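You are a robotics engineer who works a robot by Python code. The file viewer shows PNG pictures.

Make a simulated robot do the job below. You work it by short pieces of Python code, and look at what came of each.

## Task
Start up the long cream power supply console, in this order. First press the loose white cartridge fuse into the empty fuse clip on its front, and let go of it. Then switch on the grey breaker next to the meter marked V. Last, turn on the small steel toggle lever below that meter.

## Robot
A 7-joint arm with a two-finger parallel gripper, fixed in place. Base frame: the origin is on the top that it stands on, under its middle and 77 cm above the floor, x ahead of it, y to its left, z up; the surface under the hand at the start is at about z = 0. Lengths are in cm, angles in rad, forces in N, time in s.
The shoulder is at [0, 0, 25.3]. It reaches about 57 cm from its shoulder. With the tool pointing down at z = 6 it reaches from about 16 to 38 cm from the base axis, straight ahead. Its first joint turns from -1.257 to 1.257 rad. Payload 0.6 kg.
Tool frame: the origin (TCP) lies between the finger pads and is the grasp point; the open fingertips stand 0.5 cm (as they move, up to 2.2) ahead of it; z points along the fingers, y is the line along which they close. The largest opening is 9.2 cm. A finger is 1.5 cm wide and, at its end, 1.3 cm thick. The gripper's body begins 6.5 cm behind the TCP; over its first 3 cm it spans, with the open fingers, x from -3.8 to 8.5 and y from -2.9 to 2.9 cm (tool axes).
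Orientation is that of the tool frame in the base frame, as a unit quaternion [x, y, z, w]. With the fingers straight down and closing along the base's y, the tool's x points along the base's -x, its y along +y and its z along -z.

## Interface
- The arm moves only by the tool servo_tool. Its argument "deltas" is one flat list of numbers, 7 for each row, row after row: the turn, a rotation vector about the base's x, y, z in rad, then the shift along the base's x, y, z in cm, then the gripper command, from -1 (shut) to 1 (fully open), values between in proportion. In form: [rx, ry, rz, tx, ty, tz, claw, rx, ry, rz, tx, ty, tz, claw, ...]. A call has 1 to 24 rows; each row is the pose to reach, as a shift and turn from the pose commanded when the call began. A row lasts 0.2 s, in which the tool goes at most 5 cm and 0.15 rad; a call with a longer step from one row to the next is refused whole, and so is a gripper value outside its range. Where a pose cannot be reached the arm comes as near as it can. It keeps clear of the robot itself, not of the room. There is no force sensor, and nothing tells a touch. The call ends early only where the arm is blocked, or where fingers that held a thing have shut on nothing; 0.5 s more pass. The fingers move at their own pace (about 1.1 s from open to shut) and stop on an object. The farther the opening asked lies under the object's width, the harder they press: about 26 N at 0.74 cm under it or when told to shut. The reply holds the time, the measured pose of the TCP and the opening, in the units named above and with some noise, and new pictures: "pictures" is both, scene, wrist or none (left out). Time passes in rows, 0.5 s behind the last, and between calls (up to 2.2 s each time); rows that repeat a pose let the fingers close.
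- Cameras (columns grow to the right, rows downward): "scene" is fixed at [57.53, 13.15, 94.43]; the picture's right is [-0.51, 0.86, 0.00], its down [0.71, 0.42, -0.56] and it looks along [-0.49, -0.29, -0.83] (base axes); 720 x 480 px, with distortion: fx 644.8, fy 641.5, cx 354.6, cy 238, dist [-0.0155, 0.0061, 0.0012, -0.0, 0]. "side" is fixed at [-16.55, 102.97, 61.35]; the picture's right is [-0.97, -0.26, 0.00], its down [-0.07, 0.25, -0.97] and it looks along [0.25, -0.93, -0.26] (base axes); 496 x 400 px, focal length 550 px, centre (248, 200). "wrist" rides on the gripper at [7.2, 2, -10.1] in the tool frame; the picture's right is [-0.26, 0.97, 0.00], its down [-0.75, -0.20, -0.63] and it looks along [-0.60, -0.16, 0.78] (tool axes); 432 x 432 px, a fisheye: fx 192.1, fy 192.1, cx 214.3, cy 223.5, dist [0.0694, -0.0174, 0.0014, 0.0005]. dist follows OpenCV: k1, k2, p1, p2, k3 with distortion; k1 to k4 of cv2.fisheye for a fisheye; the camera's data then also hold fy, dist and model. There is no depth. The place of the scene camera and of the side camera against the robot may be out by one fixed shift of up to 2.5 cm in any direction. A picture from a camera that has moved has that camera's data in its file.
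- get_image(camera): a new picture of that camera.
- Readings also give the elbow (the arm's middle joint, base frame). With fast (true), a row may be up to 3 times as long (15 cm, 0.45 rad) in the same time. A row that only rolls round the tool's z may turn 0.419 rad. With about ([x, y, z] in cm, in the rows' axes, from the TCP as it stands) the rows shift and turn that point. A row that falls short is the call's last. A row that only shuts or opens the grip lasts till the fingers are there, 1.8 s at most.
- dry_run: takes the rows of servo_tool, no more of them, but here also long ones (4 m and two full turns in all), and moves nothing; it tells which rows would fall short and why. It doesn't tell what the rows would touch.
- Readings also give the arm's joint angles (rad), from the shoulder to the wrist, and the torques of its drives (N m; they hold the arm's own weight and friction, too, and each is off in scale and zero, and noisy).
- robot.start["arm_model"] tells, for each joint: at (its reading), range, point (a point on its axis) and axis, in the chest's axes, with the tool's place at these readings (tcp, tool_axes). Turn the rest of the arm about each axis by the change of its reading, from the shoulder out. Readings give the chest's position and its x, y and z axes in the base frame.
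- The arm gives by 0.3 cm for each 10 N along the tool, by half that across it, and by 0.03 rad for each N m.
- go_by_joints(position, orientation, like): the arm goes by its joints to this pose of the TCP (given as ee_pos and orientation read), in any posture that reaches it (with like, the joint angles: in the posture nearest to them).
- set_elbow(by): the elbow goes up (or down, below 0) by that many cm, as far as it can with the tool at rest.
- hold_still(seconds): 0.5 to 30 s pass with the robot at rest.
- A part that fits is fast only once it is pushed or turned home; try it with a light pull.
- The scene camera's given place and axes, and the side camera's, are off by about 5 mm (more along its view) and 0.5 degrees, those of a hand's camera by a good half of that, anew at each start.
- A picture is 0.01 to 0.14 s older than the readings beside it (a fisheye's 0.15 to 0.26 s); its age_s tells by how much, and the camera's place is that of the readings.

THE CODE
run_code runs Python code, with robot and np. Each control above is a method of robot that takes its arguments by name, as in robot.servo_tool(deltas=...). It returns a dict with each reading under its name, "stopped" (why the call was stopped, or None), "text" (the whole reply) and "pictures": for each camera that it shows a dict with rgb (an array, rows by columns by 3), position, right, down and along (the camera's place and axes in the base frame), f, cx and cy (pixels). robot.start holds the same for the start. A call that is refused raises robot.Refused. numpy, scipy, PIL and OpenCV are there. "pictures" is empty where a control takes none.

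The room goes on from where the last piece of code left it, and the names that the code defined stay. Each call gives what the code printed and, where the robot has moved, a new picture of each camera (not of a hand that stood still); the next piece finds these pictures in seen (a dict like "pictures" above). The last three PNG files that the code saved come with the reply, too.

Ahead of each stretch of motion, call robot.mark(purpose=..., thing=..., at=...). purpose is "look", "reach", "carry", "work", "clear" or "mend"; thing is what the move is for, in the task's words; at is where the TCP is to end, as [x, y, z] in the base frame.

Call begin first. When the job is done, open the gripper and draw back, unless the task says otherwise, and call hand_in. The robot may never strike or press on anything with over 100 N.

Request:
begin()

```text
The code runs in /workdir/runs/start0.
t: 0.0
ee_pos: [23.68, -2.71, 30.99]
orientation: [0.0, 1.0, 0.0, 0.0]
opening: 9.19
joint angles: [0.115, 0.171, 0.0, 1.215, 0.0, 1.756, -0.113]
joint torques: [0.1, -3.22, -0.24, -1.83, -0.06, 0.02, -0.02]
elbow: [5.48, -0.64, 43.52]
chest position: [0.05, 0.02, 25.36]
chest axes: [[1.0, 0.0, 0.0], [0.0, 1.0, 0.0], [0.0, 0.0, 1.0]]
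at 0 s; pictures: scene, wrist, side
```

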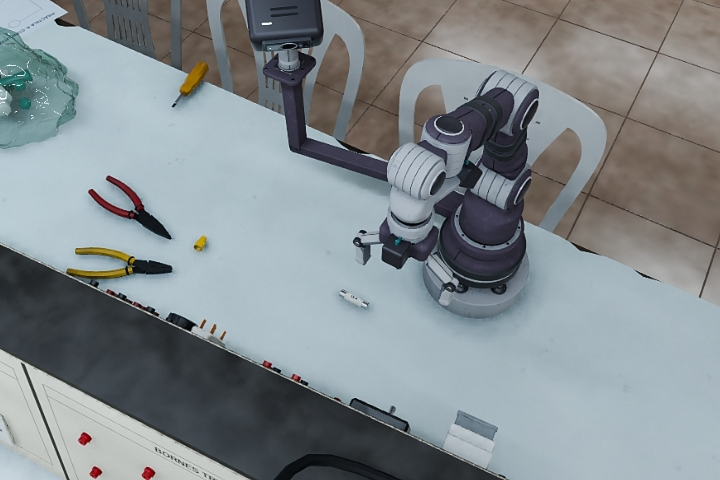

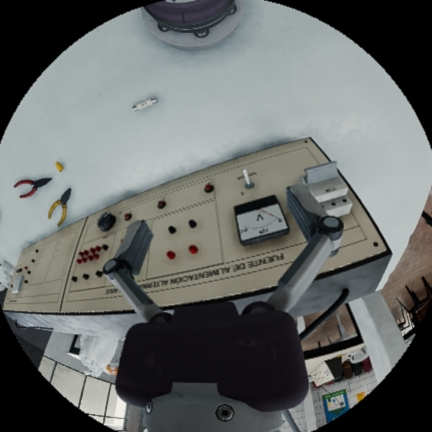

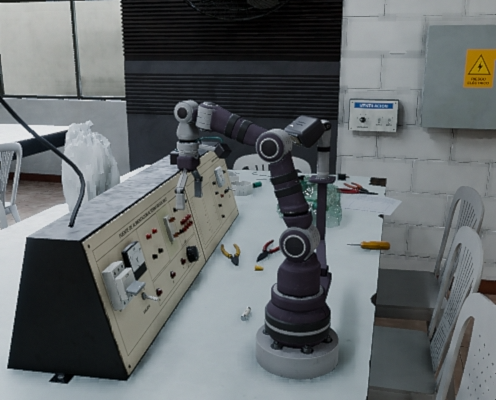

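```python
from PIL import Image
import cv2
s=robot.start
print({k:v for k,v in s.items() if k not in('pictures',)})
for k,p in s['pictures'].items():
    print(k,{a:b for a,b in p.items() if a!='rgb'})
def up(p,name,box=None,k=3):
    im=Image.fromarray(np.asarray(p['rgb']).astype(np.uint8))
    if box: im=im.crop(box)
    im=im.resize((int(im.width*k),int(im.height*k)),Image.BICUBIC); im.save(name)
P=s['pictures']
up(P['scene'],'a.png',None,2);up(P['wrist'],'b.png',None,3);up(P['side'],'c.png',(0,120,300,400),4)
```

```text
{'stopped': None, 'text': 't: 0.0\nee_pos: [23.68, -2.71, 30.99]\norientation: [0.0, 1.0, 0.0, 0.0]\nopening: 9.19\njoint angles: [0.115, 0.171, 0.0, 1.215, 0.0, 1.756, -0.113]\njoint torques: [0.1, -3.22, -0.24, -1.83, -0.06, 0.02, -0.02]\nelbow: [5.48, -0.64, 43.52]\nchest position: [0.05, 0.02, 25.36]\nchest axes: [[1.0, 0.0, 0.0], [0.0, 1.0, 0.0], [0.0, 0.0, 1.0]]', 't': 0.0, 'ee_pos': [23.68, -2.71, 30.99], 'orientation': [0.0, 1.0, 0.0, 0.0], 'opening': 9.19, 'joint angles': [0.115, 0.171, 0.0, 1.215, 0.0, 1.756, -0.113], 'joint torques': [0.1, -3.22, -0.24, -1.83, -0.06, 0.02, -0.02], 'elbow': [5.48, -0.64, 43.52], 'chest position': [0.05, 0.02, 25.36], 'chest axes': [[1.0, 0.0, 0.0], [0.0, 1.0, 0.0], [0.0, 0.0, 1.0]], 'arm_model': {'at': [0.11537, 0.17122, 0.0007, 1.21475, -0.00052, 1.75545, -0.11414], 'range': [[-1.20428, 1.20428], [-1.46608, 2.05949], [-2.56563, 2.56563], [0.03491, 2.56563], [-1.46608, 1.46608], [-2.00713, 2.00713], [-3.00197, 3.00197]], 'point': [[0.0, 0.0, -10.3], [0.0, 0.0, 0.0], [0.97, -0.11, 5.62], [5.43, -0.63, 18.34], [18.97, -2.19, 23.19], [23.57, -2.71, 24.05], [23.57, -2.71, 18.25]], 'axis': [[0.0, 0.0, -1.0], [0.115, 0.9934, 0.0], [0.1693, -0.0196, 0.9854], [0.1144, 0.9934, 0.0001], [0.1826, -0.0209, -0.983], [0.1139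, 0.9935, 0.0], [0.0001, 0.0, -1.0]], 'slides': [False, False, False, False, False, False, False], 'tcp': [23.57, -2.71, 5.65], 'tool_axes': [[-1.0, -0.0001, -0.0001], [-0.0001, 1.0, 0.0], [0.0001, 0.0, -1.0]]}}
scene {'position': array([57.53, 13.15, 94.43]), 'right': array([-0.5065,  0.8623,  0.    ]), 'down': array([ 0.7122,  0.4183, -0.5637]), 'along': array([-0.4861, -0.2855, -0.826 ]), 'f': 644.8, 'cx': 354.6, 'cy': 238.0, 'fy': 641.5, 'dist': array([-0.0155,  0.0061,  0.0012, -0.    ,  0.    ]), 'model': 'radial', 'age_s': 0.09}
wrist {'position': array([16.35, -0.82, 41.  ]), 'right': array([2.623e-01, 9.650e-01, 2.000e-04]), 'down': array([ 0.7532, -0.205 ,  0.625 ]), 'along': array([ 0.6032, -0.1638, -0.7805]), 'f': 192.1, 'cx': 214.3, 'cy': 223.5, 'fy': 192.1, 'dist': array([ 0.0694, -0.0174,  0.0014,  0.0005]), 'model': 'fisheye', 'age_s': 0.249}
side {'position': array([-16.55, 102.97,  61.35]), 'right': array([-0.9668, -0.2554,  0.    ]), 'down': array([-0.0659,  0.2494, -0.9662]), 'along': array([ 0.2468, -0.9341, -0.258 ]), 'f': 549.5, 'cx': 248.0, 'cy': 200.0, 'age_s': 0.072}
at 0 s; pictures: a.png, b.png, c.png
```

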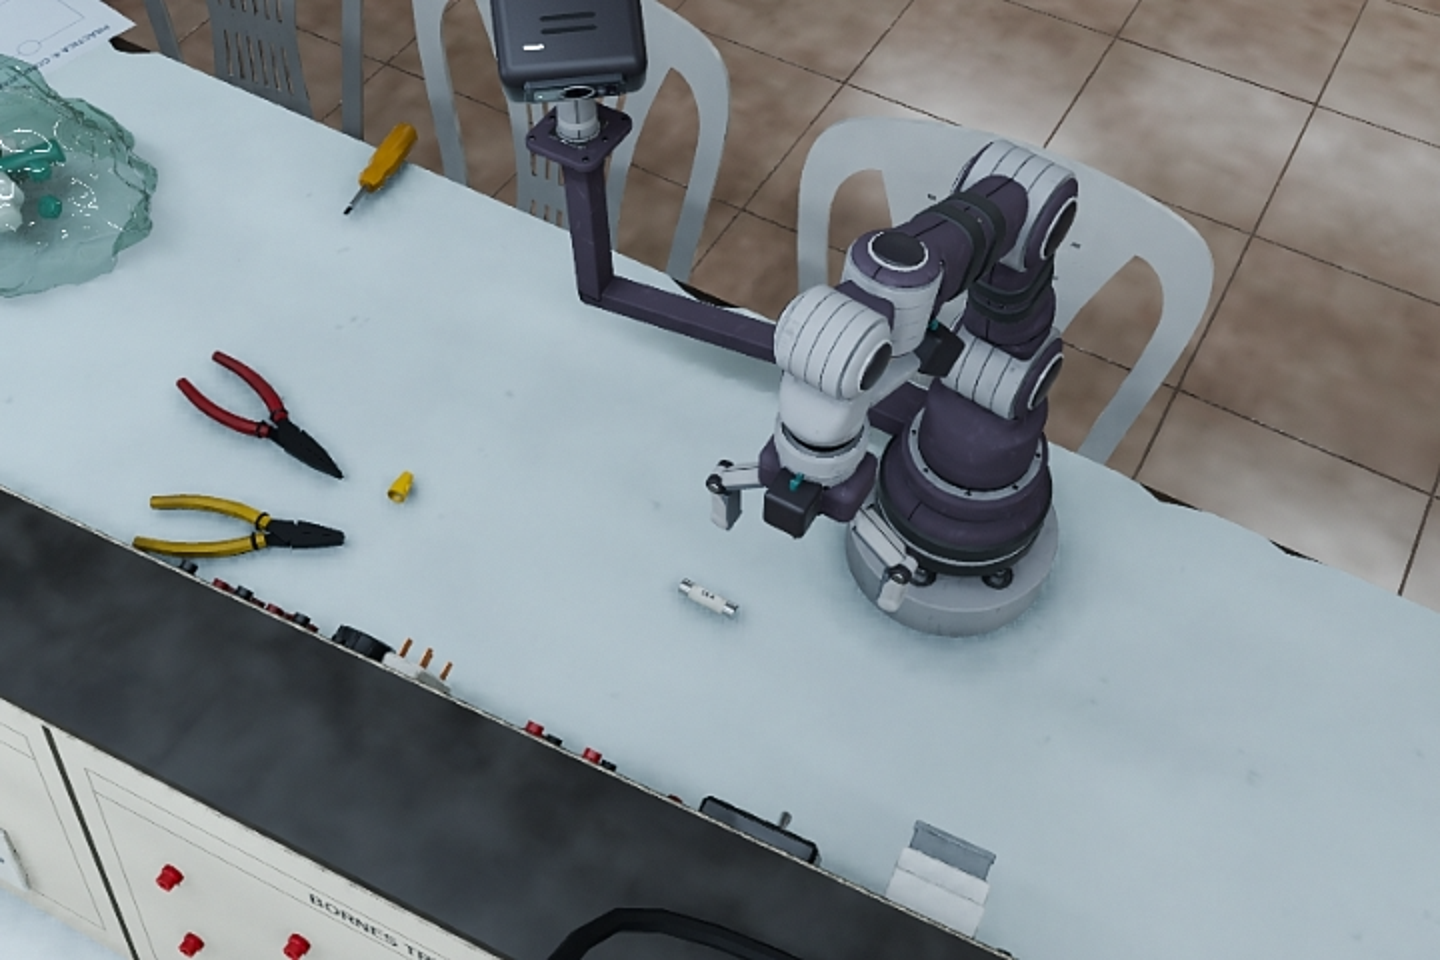

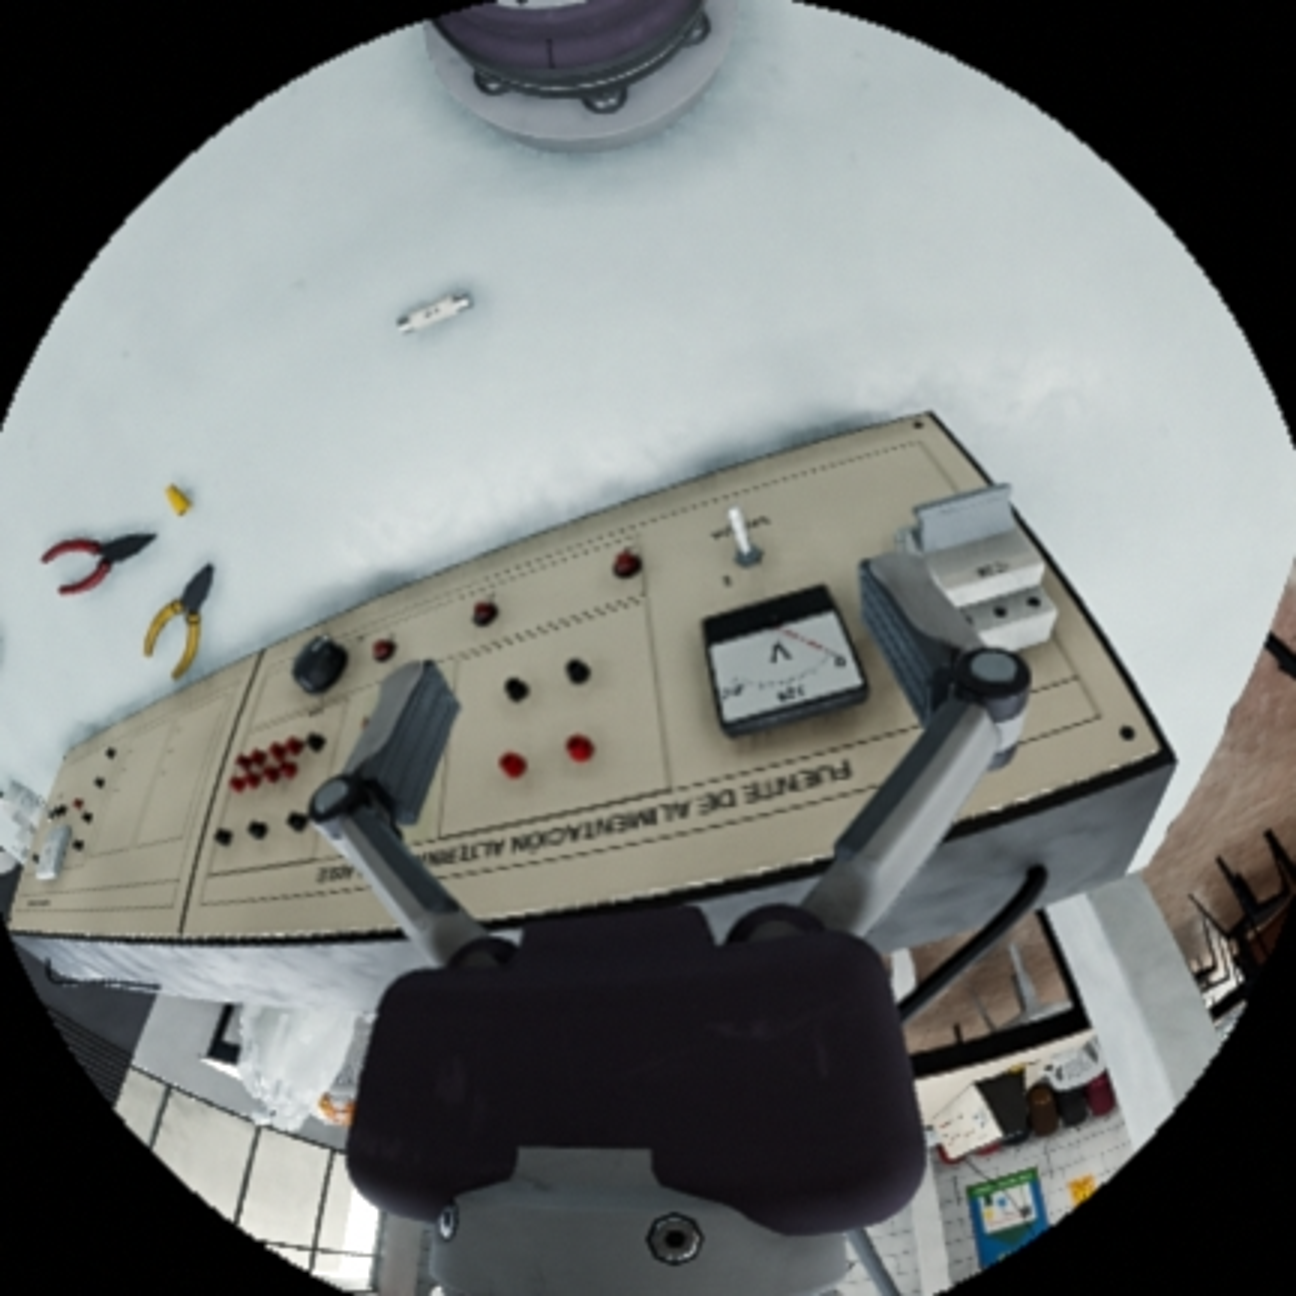

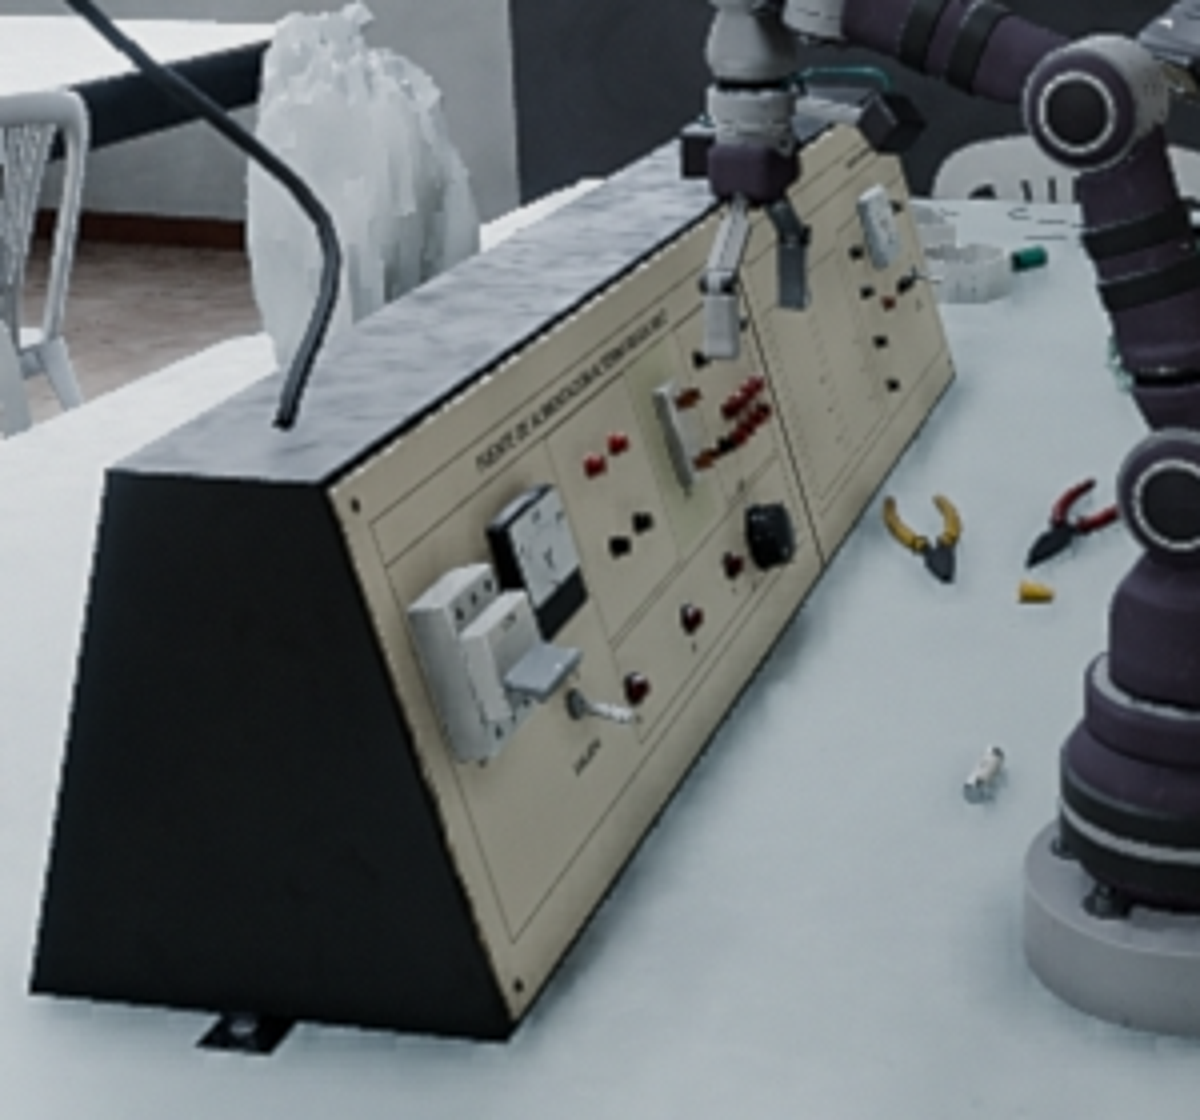

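```python
from scipy.spatial.transform import Rotation as Rot
from scipy.optimize import least_squares
def Rm(p): return np.array([p['right'],p['down'],p['along']],float)
def ray(p,u,v):
    K=np.array([[p['f'],0,p['cx']],[0,p.get('fy',p['f']),p['cy']],[0,0,1.]])
    pt=np.array([[[u,v]]],float)
    m=p.get('model')
    if m=='fisheye':
        x=(u-p['cx'])/p['f'];y=(v-p['cy'])/p['fy'];rd=np.hypot(x,y);k=p['dist'];th=rd
        for i in range(20):
            th-= (th*(1+k[0]*th**2+k[1]*th**4+k[2]*th**6+k[3]*th**8)-rd)/(1+3*k[0]*th**2+5*k[1]*th**4+7*k[2]*th**6+9*k[3]*th**8)
        d=np.array([np.sin(th)*x/rd,np.sin(th)*y/rd,np.cos(th)])
    else:
        q=cv2.undistortPoints(pt,K,np.array(p['dist']) if m else None)[0,0]; d=np.array([q[0],q[1],1.])
    d=Rm(p).T@d
    return np.array(p['position'],float),d/np.linalg.norm(d)
def proj(p,X):
    c=Rm(p)@(np.array(X,float)-p['position']);m=p.get('model')
    if m=='fisheye':
        r=np.hypot(c[0],c[1]);th=np.arctan2(r,c[2]);k=p['dist'];rd=th*(1+k[0]*th**2+k[1]*th**4+k[2]*th**6+k[3]*th**8)
        return np.array([p['cx']+p['f']*rd*c[0]/r,p['cy']+p['fy']*rd*c[1]/r])
    K=np.array([[p['f'],0,p['cx']],[0,p.get('fy',p['f']),p['cy']],[0,0,1.]])
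    return cv2.projectPoints(c[None],np.zeros(3),np.zeros(3),K,np.array(p['dist']) if m else None)[0][0,0]
def tri(*obs):
    A=np.zeros((3,3));b=np.zeros(3);rs=[ray(*o) for o in obs]
    for o,d in rs:
        M=np.eye(3)-np.outer(d,d);A+=M;b+=M@o
    X=np.linalg.solve(A,b)
    return X,[round(float(np.linalg.norm(np.cross(X-o,d))),2) for o,d in rs]
def onplane(p,u,v,n=(0,0,1),c=0):
    o,d=ray(p,u,v);n=np.array(n,float);return o+d*(c-n@o)/(n@d)
def avg(cam,n=8):
    ps=[robot.get_image(camera=cam)['pictures'][cam] for i in range(n)]
    p=dict(ps[-1]);p['rgb']=np.mean([np.asarray(q['rgb'],float) for q in ps],0)
    for k in('position','right','down','along'): p[k]=np.mean([q[k] for q in ps],0)
    return p
from PIL import ImageDraw
def zoom(p,name,box,k=8,pts=(),step=10,gain=1):
    a=np.clip(np.asarray(p['rgb'],float)*gain,0,255).astype(np.uint8)
    im=Image.fromarray(a).crop(box);im=im.resize((im.width*k,im.height*k),Image.LANCZOS);d=ImageDraw.Draw(im)
    for u in range((box[0]//step+1)*step,box[2],step):
        x=(u-box[0]+.5)*k;d.line([x,0,x,8],fill=(255,0,255));d.text((x+2,8),str(u),fill=(255,0,255))
    for v in range((box[1]//step+1)*step,box[3],step):
        y=(v-box[1]+.5)*k;d.line([0,y,8,y],fill=(255,0,255));d.text((10,y-5),str(v),fill=(255,0,255))
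    for q in pts:
        if len(q)==3:q=proj(p,q)
        x=(q[0]-box[0]+.5)*k;y=(q[1]-box[1]+.5)*k;d.ellipse([x-3,y-3,x+3,y+3],outline=(0,255,0))
    im.save(name)
S0=avg('scene');D0=avg('side');W0=avg('wrist')
zoom(S0,'a.png',(150,270,390,410),6)
zoom(D0,'b.png',(90,195,220,325),9)
zoom(W0,'c.png',(200,130,400,280),6)
print(robot.get_image(camera='side')['text'])
```

```text
taken
at 0 s; pictures: a.png, b.png, c.png
```

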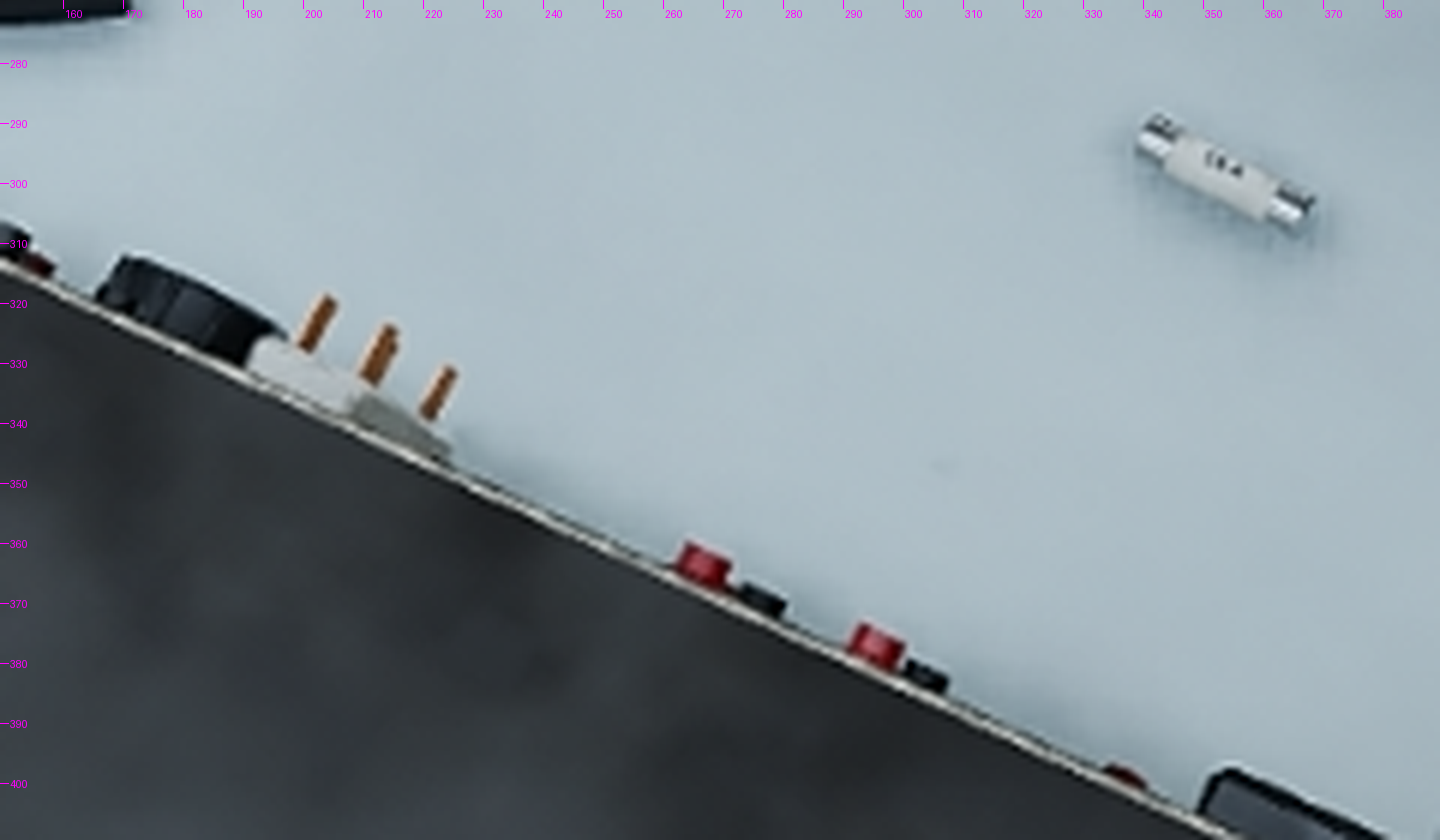

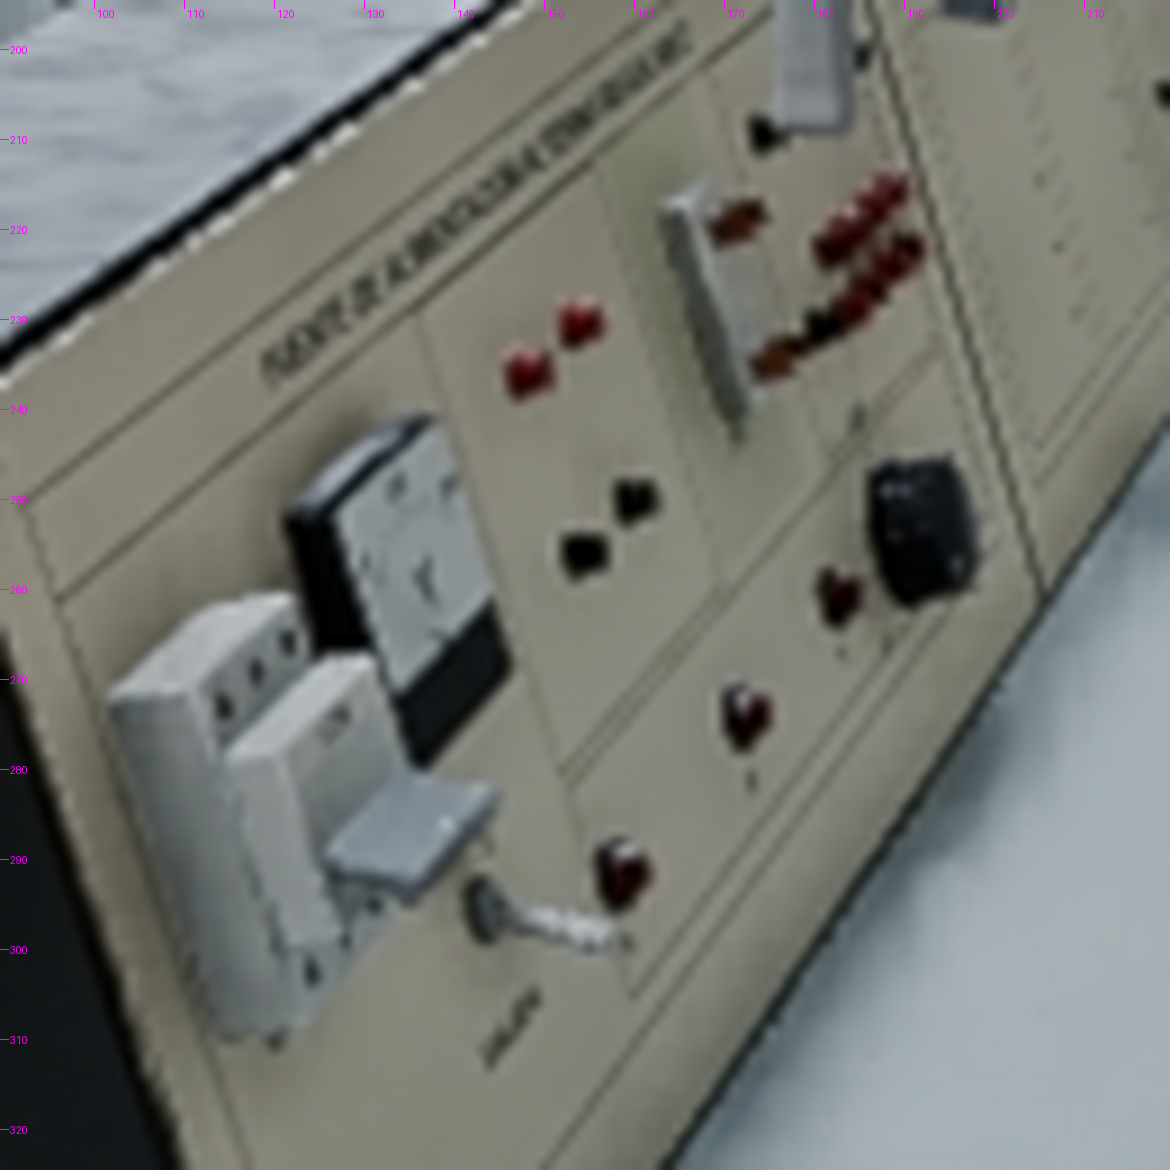

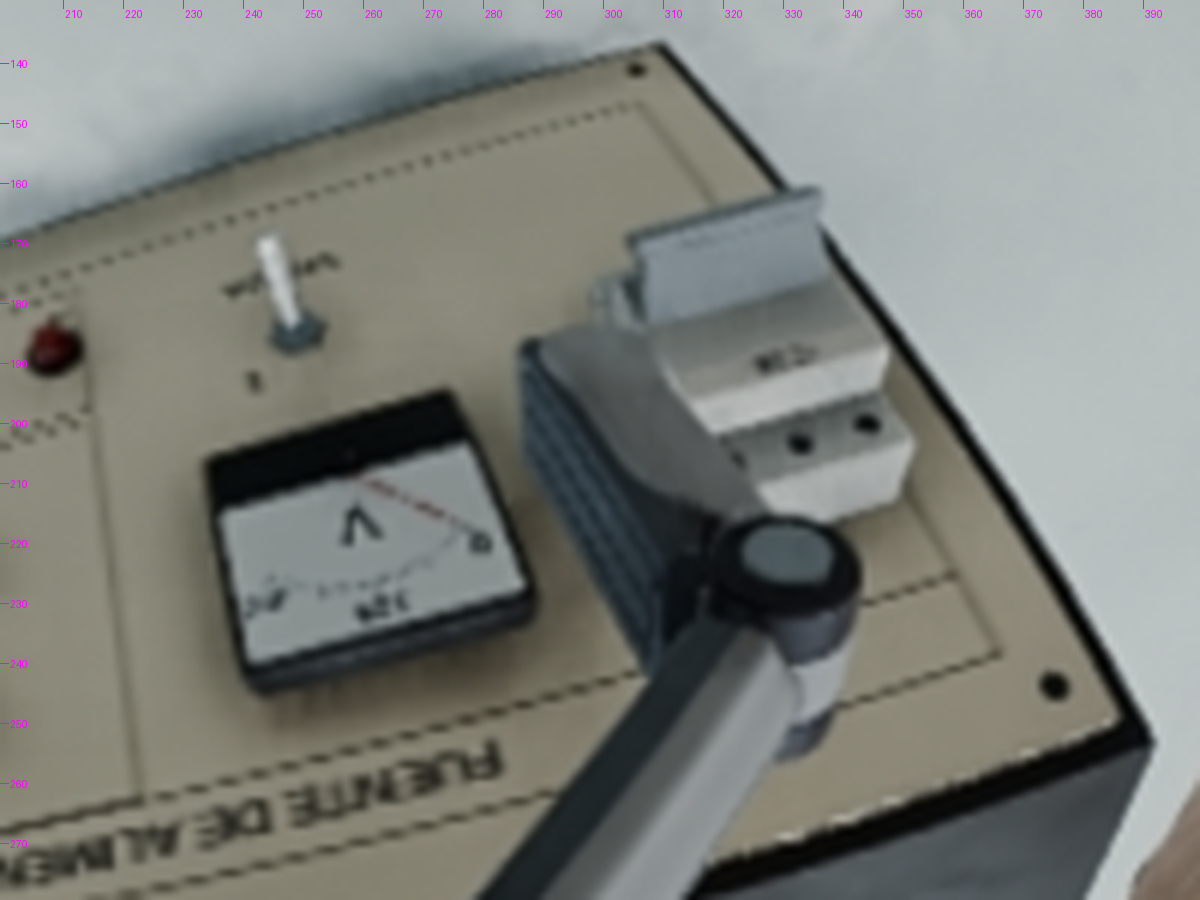

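```python
zoom(W0,'a.png',(40,85,220,275),6)
zoom(D0,'b.png',(70,225,290,390),6)
zoom(S0,'c.png',(330,380,520,480),7)
```

```text
at 0 s; pictures: a.png, b.png, c.png
```

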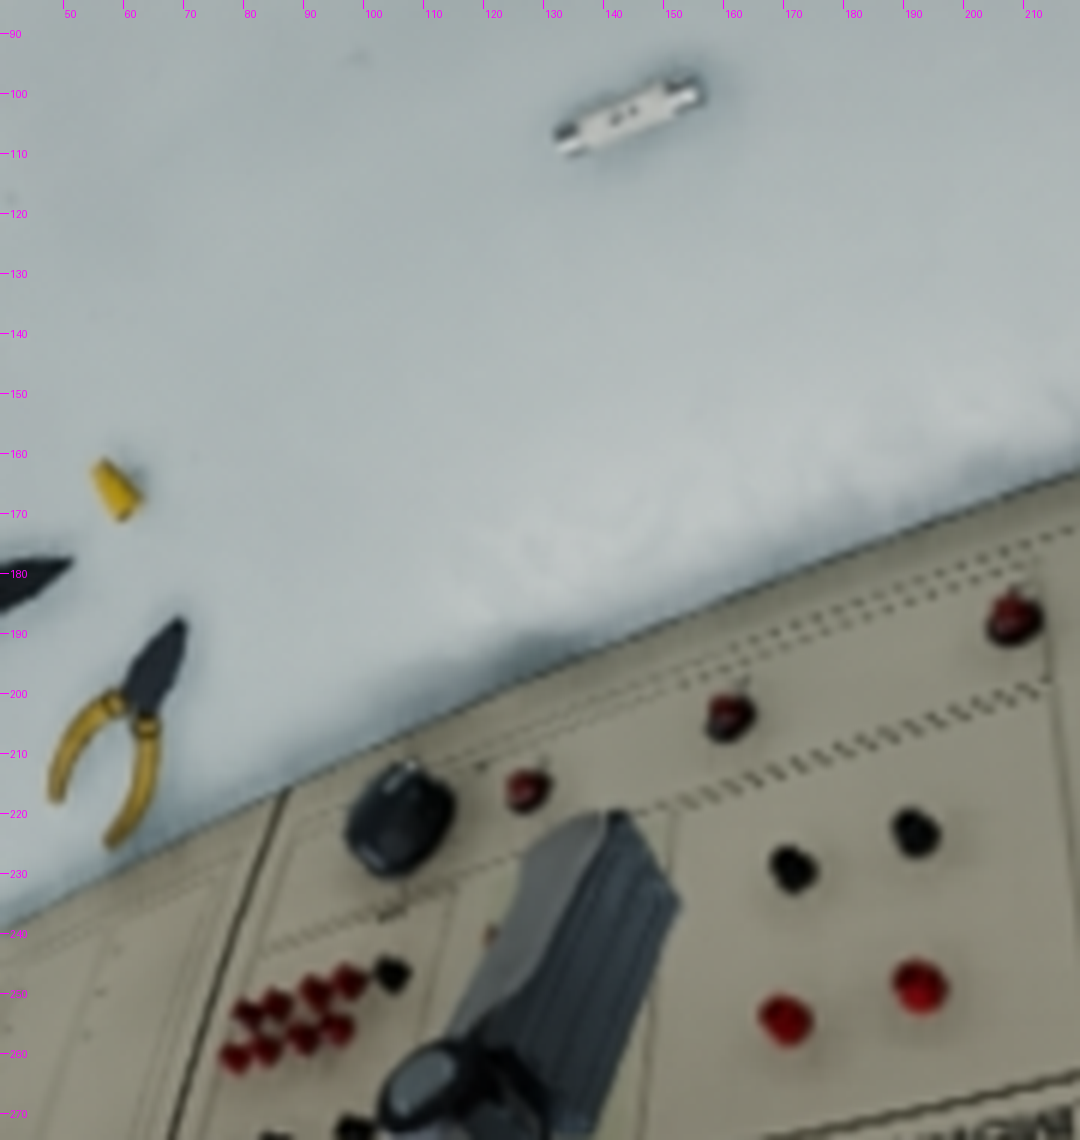

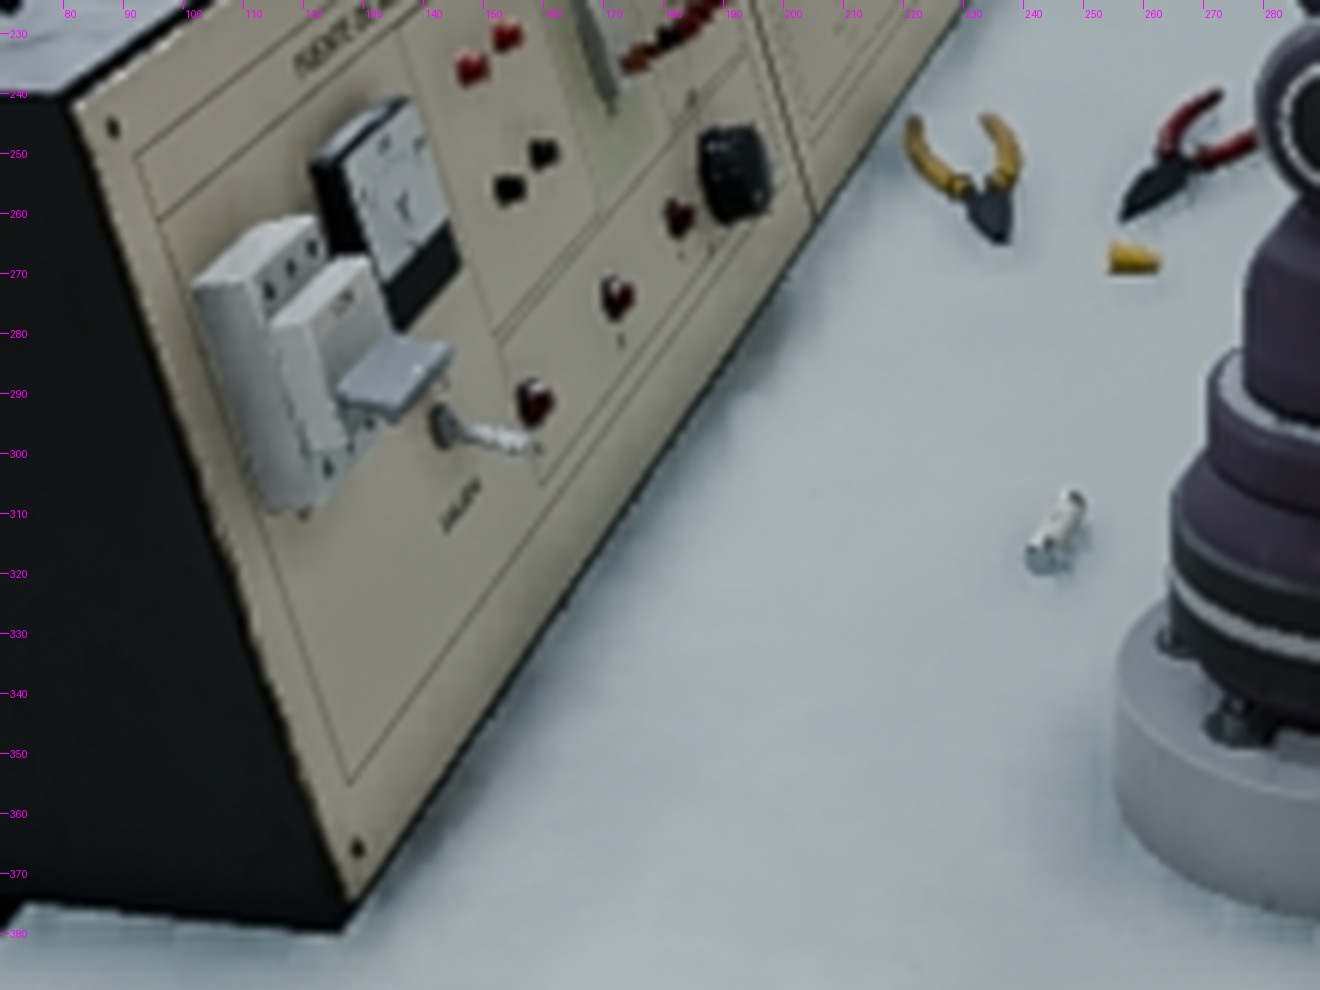

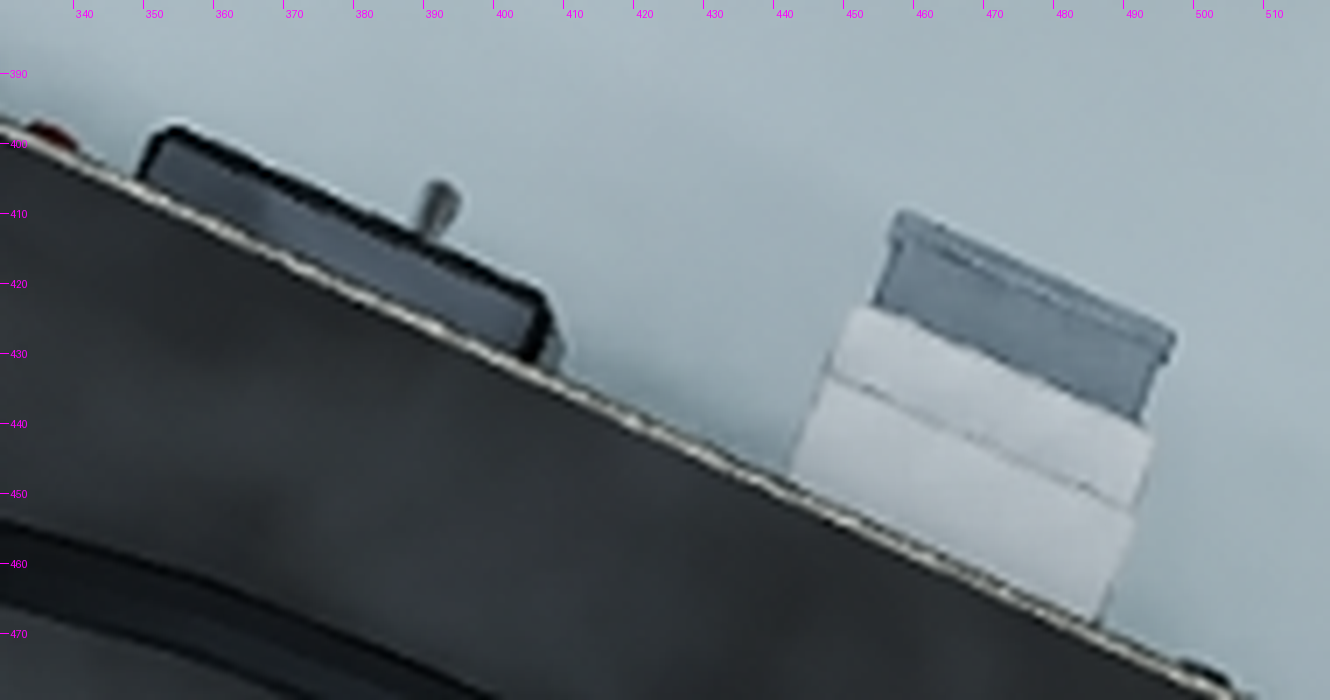

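```python
def pose(r): return np.array(r['ee_pos'],float),Rot.from_quat(r['orientation']).as_matrix()
views={'S0':(S0,'scene'),'D0':(D0,'side'),'W0':(W0,'wrist')}
obs={
'fuseA':{'S0':(340.4,291.3),'W0':(132.6,107.9),'D0':(248.8,308.3)},
'fuseB':{'S0':(367,304.7),'W0':(156.4,99.2),'D0':(243,317.5)},
'ycap':{'S0':(200.2,243),'W0':(58.8,166),'D0':(258.3,267.5)},
'rtip':{'S0':(170.8,238.3),'W0':(51.7,177.8),'D0':(256.3,261)},
'ytip':{'S0':(171.5,268.7),'W0':(69.8,187.5),'D0':(236.3,264.5)},
'togtip':{'S0':(392.5,407.5),'W0':(244,169.8),'D0':(156.3,298.5)},
'togbase':{'W0':(249,185),'D0':(143.3,295.4)},
'red1':{'S0':(295.5,377),'W0':(192.8,248.8),'D0':(148.3,235.8)},
'red2':{'S0':(266.7,363.7),'W0':(170.4,254.4),'D0':(154,230.5)},
'blk1':{'S0':(303.5,383),'W0':(192,223.2),'D0':(154.4,256)},
'blk2':{'S0':(276.3,370),'W0':(171.6,229.2),'D0':(160,250)},
'lamp1':{'W0':(208.4,187.7),'D0':(158.6,291.6)},
'lamp2':{'W0':(161.2,204),'D0':(172.3,274)},
'lamp3':{'W0':(127.3,216.2),'D0':(182.7,260.8)},
'scr1':{'W0':(375.2,243.8),'D0':(88.3,245.7)},
'scr2':{'W0':(305.5,141),'D0':(129.1,365.9)},
'c1':{'W0':(366.2,238.5),'D0':(91.8,250.7)},
'c2':{'W0':(306,146.5),'D0':(127.7,355.3)},
'c3':{'W0':(358.8,225),'D0':(96,261.3)},
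'c4':{'W0':(222.7,262.7),'D0':(136,229)},
'seamb':{'W0':(87.2,216),'D0':(205.5,260.7)},
'cornb':{'W0':(309.8,136.3),'D0':(126.7,379.7)},
'brkL':{'S0':(497.3,427.3),'W0':(336,161.3),'D0':(135,293.5)},
'brkR':{'S0':(458.3,409.7),'W0':(304,169),'D0':(144.3,283)},
'V':{'W0':(259.5,217),'D0':(136.7,259)},
}
zprior={'cornb':(0,.2),'fuseA':(.65,.2),'fuseB':(.65,.2),'rtip':(.5,.3),'ytip':(.5,.3),'ycap':(.7,.3)}
def corr(p,kind,x):
    q=dict(p);i={'scene':3,'side':9,'wrist':15}[kind]
    R=Rm(p);dt=x[i:i+3];dr=x[i+3:i+6]
    q['position']=p['position']+R.T@dt+(x[:3] if kind!='wrist' else 0)
    R2=Rot.from_rotvec(dr).as_matrix()@R
    q['right'],q['down'],q['along']=R2
    return q
def BA(extra=None,verbose=True):
    names=[n for n in obs if len(obs[n])>1]
    X0=np.concatenate([tri(*[(views[v][0],*uv) for v,uv in obs[n].items()])[0] for n in names])
    sig=np.array([1.3]*3+[.4,.4,.7]+[.007]*3+[.4,.4,.7]+[.007]*3+[.25,.25,.35]+[.004]*3)
    def f(x):
        cs={v:corr(p,k,x) for v,(p,k) in views.items()};r=list(x[:21]/sig)
        Xs=dict(zip(names,x[21:].reshape(-1,3)))
        for n in names:
            for v,uv in obs[n].items(): r+=list((proj(cs[v],Xs[n])-uv)/.5)
            if n in zprior:r.append((Xs[n][2]-zprior[n][0])/zprior[n][1])
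        if extra:r+=list(extra(cs,Xs))
        return np.array(r)
    so=least_squares(f,np.r_[np.zeros(21),X0],loss='soft_l1',x_scale='jac')
    x=so.x;Xs=dict(zip(names,x[21:].reshape(-1,3)));cs={v:corr(p,k,x) for v,(p,k) in views.items()}
    if verbose:
        print(x[:3],x[3:9],x[9:15],x[15:21],so.cost,sep='\n')
        for n in names:print(n,Xs[n].round(2),{v:(proj(cs[v],Xs[n])-uv).round(1).tolist() for v,uv in obs[n].items()})
    return x[:21],Xs,cs
np.set_printoptions(precision=3,suppress=True,linewidth=160)
cal,Xs,cs=BA()
pl=np.array([Xs[n] for n in('scr1','scr2','c1','c2','c3','c4','seamb')]);c=pl.mean(0);n=np.linalg.svd(pl-c)[2][2];n*=-np.sign(n[0]);print(n,n@c,(pl-c)@n)
zoom(cs['S0'],'a.png',(335,190,545,330),6,pts=[(23.68,-2.71+s*4.6,30.49) for s in(1,-1)]+[(8*np.cos(a),8*np.sin(a),0) for a in np.arange(0,6.28,.3)])
zoom(cs['D0'],'b.png',(160,140,350,390),5,pts=[(23.68,-2.71+s*4.6,30.49) for s in(1,-1)]+[(8*np.cos(a),8*np.sin(a),0) for a in np.arange(0,6.28,.3)])
zoom(cs['W0'],'c.png',(90,0,350,280),4,pts=[(23.68+a,-2.71+s*4.6,30.49) for s in(1,-1) for a in(-.75,.75)]+[(8*np.cos(a),8*np.sin(a),0) for a in np.arange(0,6.28,.3)])
```

```text
[ 0.155 -1.414 -0.491]
[-0.256  0.326 -0.136  0.004  0.004 -0.003]
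[ 0.427 -0.047 -0.217  0.001 -0.002 -0.006]
[ 0.033 -0.099  0.209 -0.001  0.003  0.   ]
9.498343768759996
fuseA [ 14.27 -17.31   0.62] {'S0': [-0.1, -0.1], 'W0': [0.2, -0.1], 'D0': [-0.1, -0.0]}
fuseB [ 14.37 -12.16   0.7 ] {'S0': [0.1, 0.6], 'W0': [-0.9, -0.5], 'D0': [-0.2, -0.1]}
ycap [ 18.24 -43.42   0.6 ] {'S0': [0.1, -0.3], 'W0': [0.0, 0.1], 'D0': [-0.3, 0.2]}
rtip [ 20.03 -48.56   0.5 ] {'S0': [0.0, -0.2], 'W0': [0.1, 0.2], 'D0': [-0.1, 0.2]}
ytip [ 24.94 -44.32   0.56] {'S0': [0.1, 0.2], 'W0': [-0.2, 0.4], 'D0': [0.3, 0.2]}
togtip [30.28  0.73  9.59] {'S0': [-0.2, -0.3], 'W0': [0.3, 0.0], 'D0': [-0.2, 0.2]}
togbase [33.13  0.99 10.16] {'W0': [0.0, 0.1], 'D0': [0.1, 0.0]}
red1 [36.33 -9.78 20.05] {'S0': [0.0, 0.1], 'W0': [-0.1, -0.1], 'D0': [-0.0, -0.2]}
red2 [ 36.66 -13.78  20.05] {'S0': [-0.0, 0.1], 'W0': [-0.0, -0.1], 'D0': [0.0, -0.2]}
blk1 [35.05 -9.89 15.14] {'S0': [-0.1, 0.1], 'W0': [0.1, -0.1], 'D0': [0.2, -0.2]}
blk2 [ 35.35 -13.87  15.18] {'S0': [-0.0, 0.1], 'W0': [0.0, -0.1], 'D0': [0.2, -0.2]}
lamp1 [33.   -6.6   7.73] {'W0': [-0.0, -0.0], 'D0': [-0.1, -0.0]}
lamp2 [ 33.91 -17.12   7.75] {'W0': [-0.0, -0.1], 'D0': [-0.1, -0.0]}
lamp3 [ 34.66 -26.27   7.72] {'W0': [-0.0, -0.0], 'D0': [-0.0, -0.0]}
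scr1 [36.33 15.84 26.5 ] {'W0': [0.0, 0.0], 'D0': [0.0, 0.0]}
scr2 [29.96 15.27  1.96] {'W0': [0.0, 0.1], 'D0': [0.1, 0.0]}
c1 [36.21 15.03 25.27] {'W0': [-0.0, -0.1], 'D0': [-0.1, -0.2]}
c2 [30.5  14.55  3.79] {'W0': [0.0, 0.1], 'D0': [0.1, 0.0]}
c3 [35.56 14.92 23.14] {'W0': [-0.0, -0.0], 'D0': [-0.0, -0.0]}
c4 [37.15 -5.28 23.12] {'W0': [-0.1, -0.3], 'D0': [-0.3, -0.4]}
seamb [ 34.67 -44.44   0.86] {'W0': [-0.0, -0.0], 'D0': [-0.0, -0.0]}
cornb [29.68 17.12  0.1 ] {'W0': [-0.0, 0.1], 'D0': [0.1, 0.1]}
brkL [28.48 13.79 16.82] {'S0': [0.2, -0.0], 'W0': [-0.2, 0.2], 'D0': [0.1, 0.0]}
brkR [28.85  8.76 16.75] {'S0': [-0.1, -0.1], 'W0': [0.2, 0.3], 'D0': [0.3, 0.3]}
V [34.08  1.17 18.57] {'W0': [0.0, 0.0], 'D0': [0.1, 0.0]}
[-0.964 -0.08   0.253] -29.62706931508422 [ 0.032  0.012 -0.1    0.011 -0.004  0.075 -0.025]
at 0 s; pictures: a.png, b.png, c.png
```

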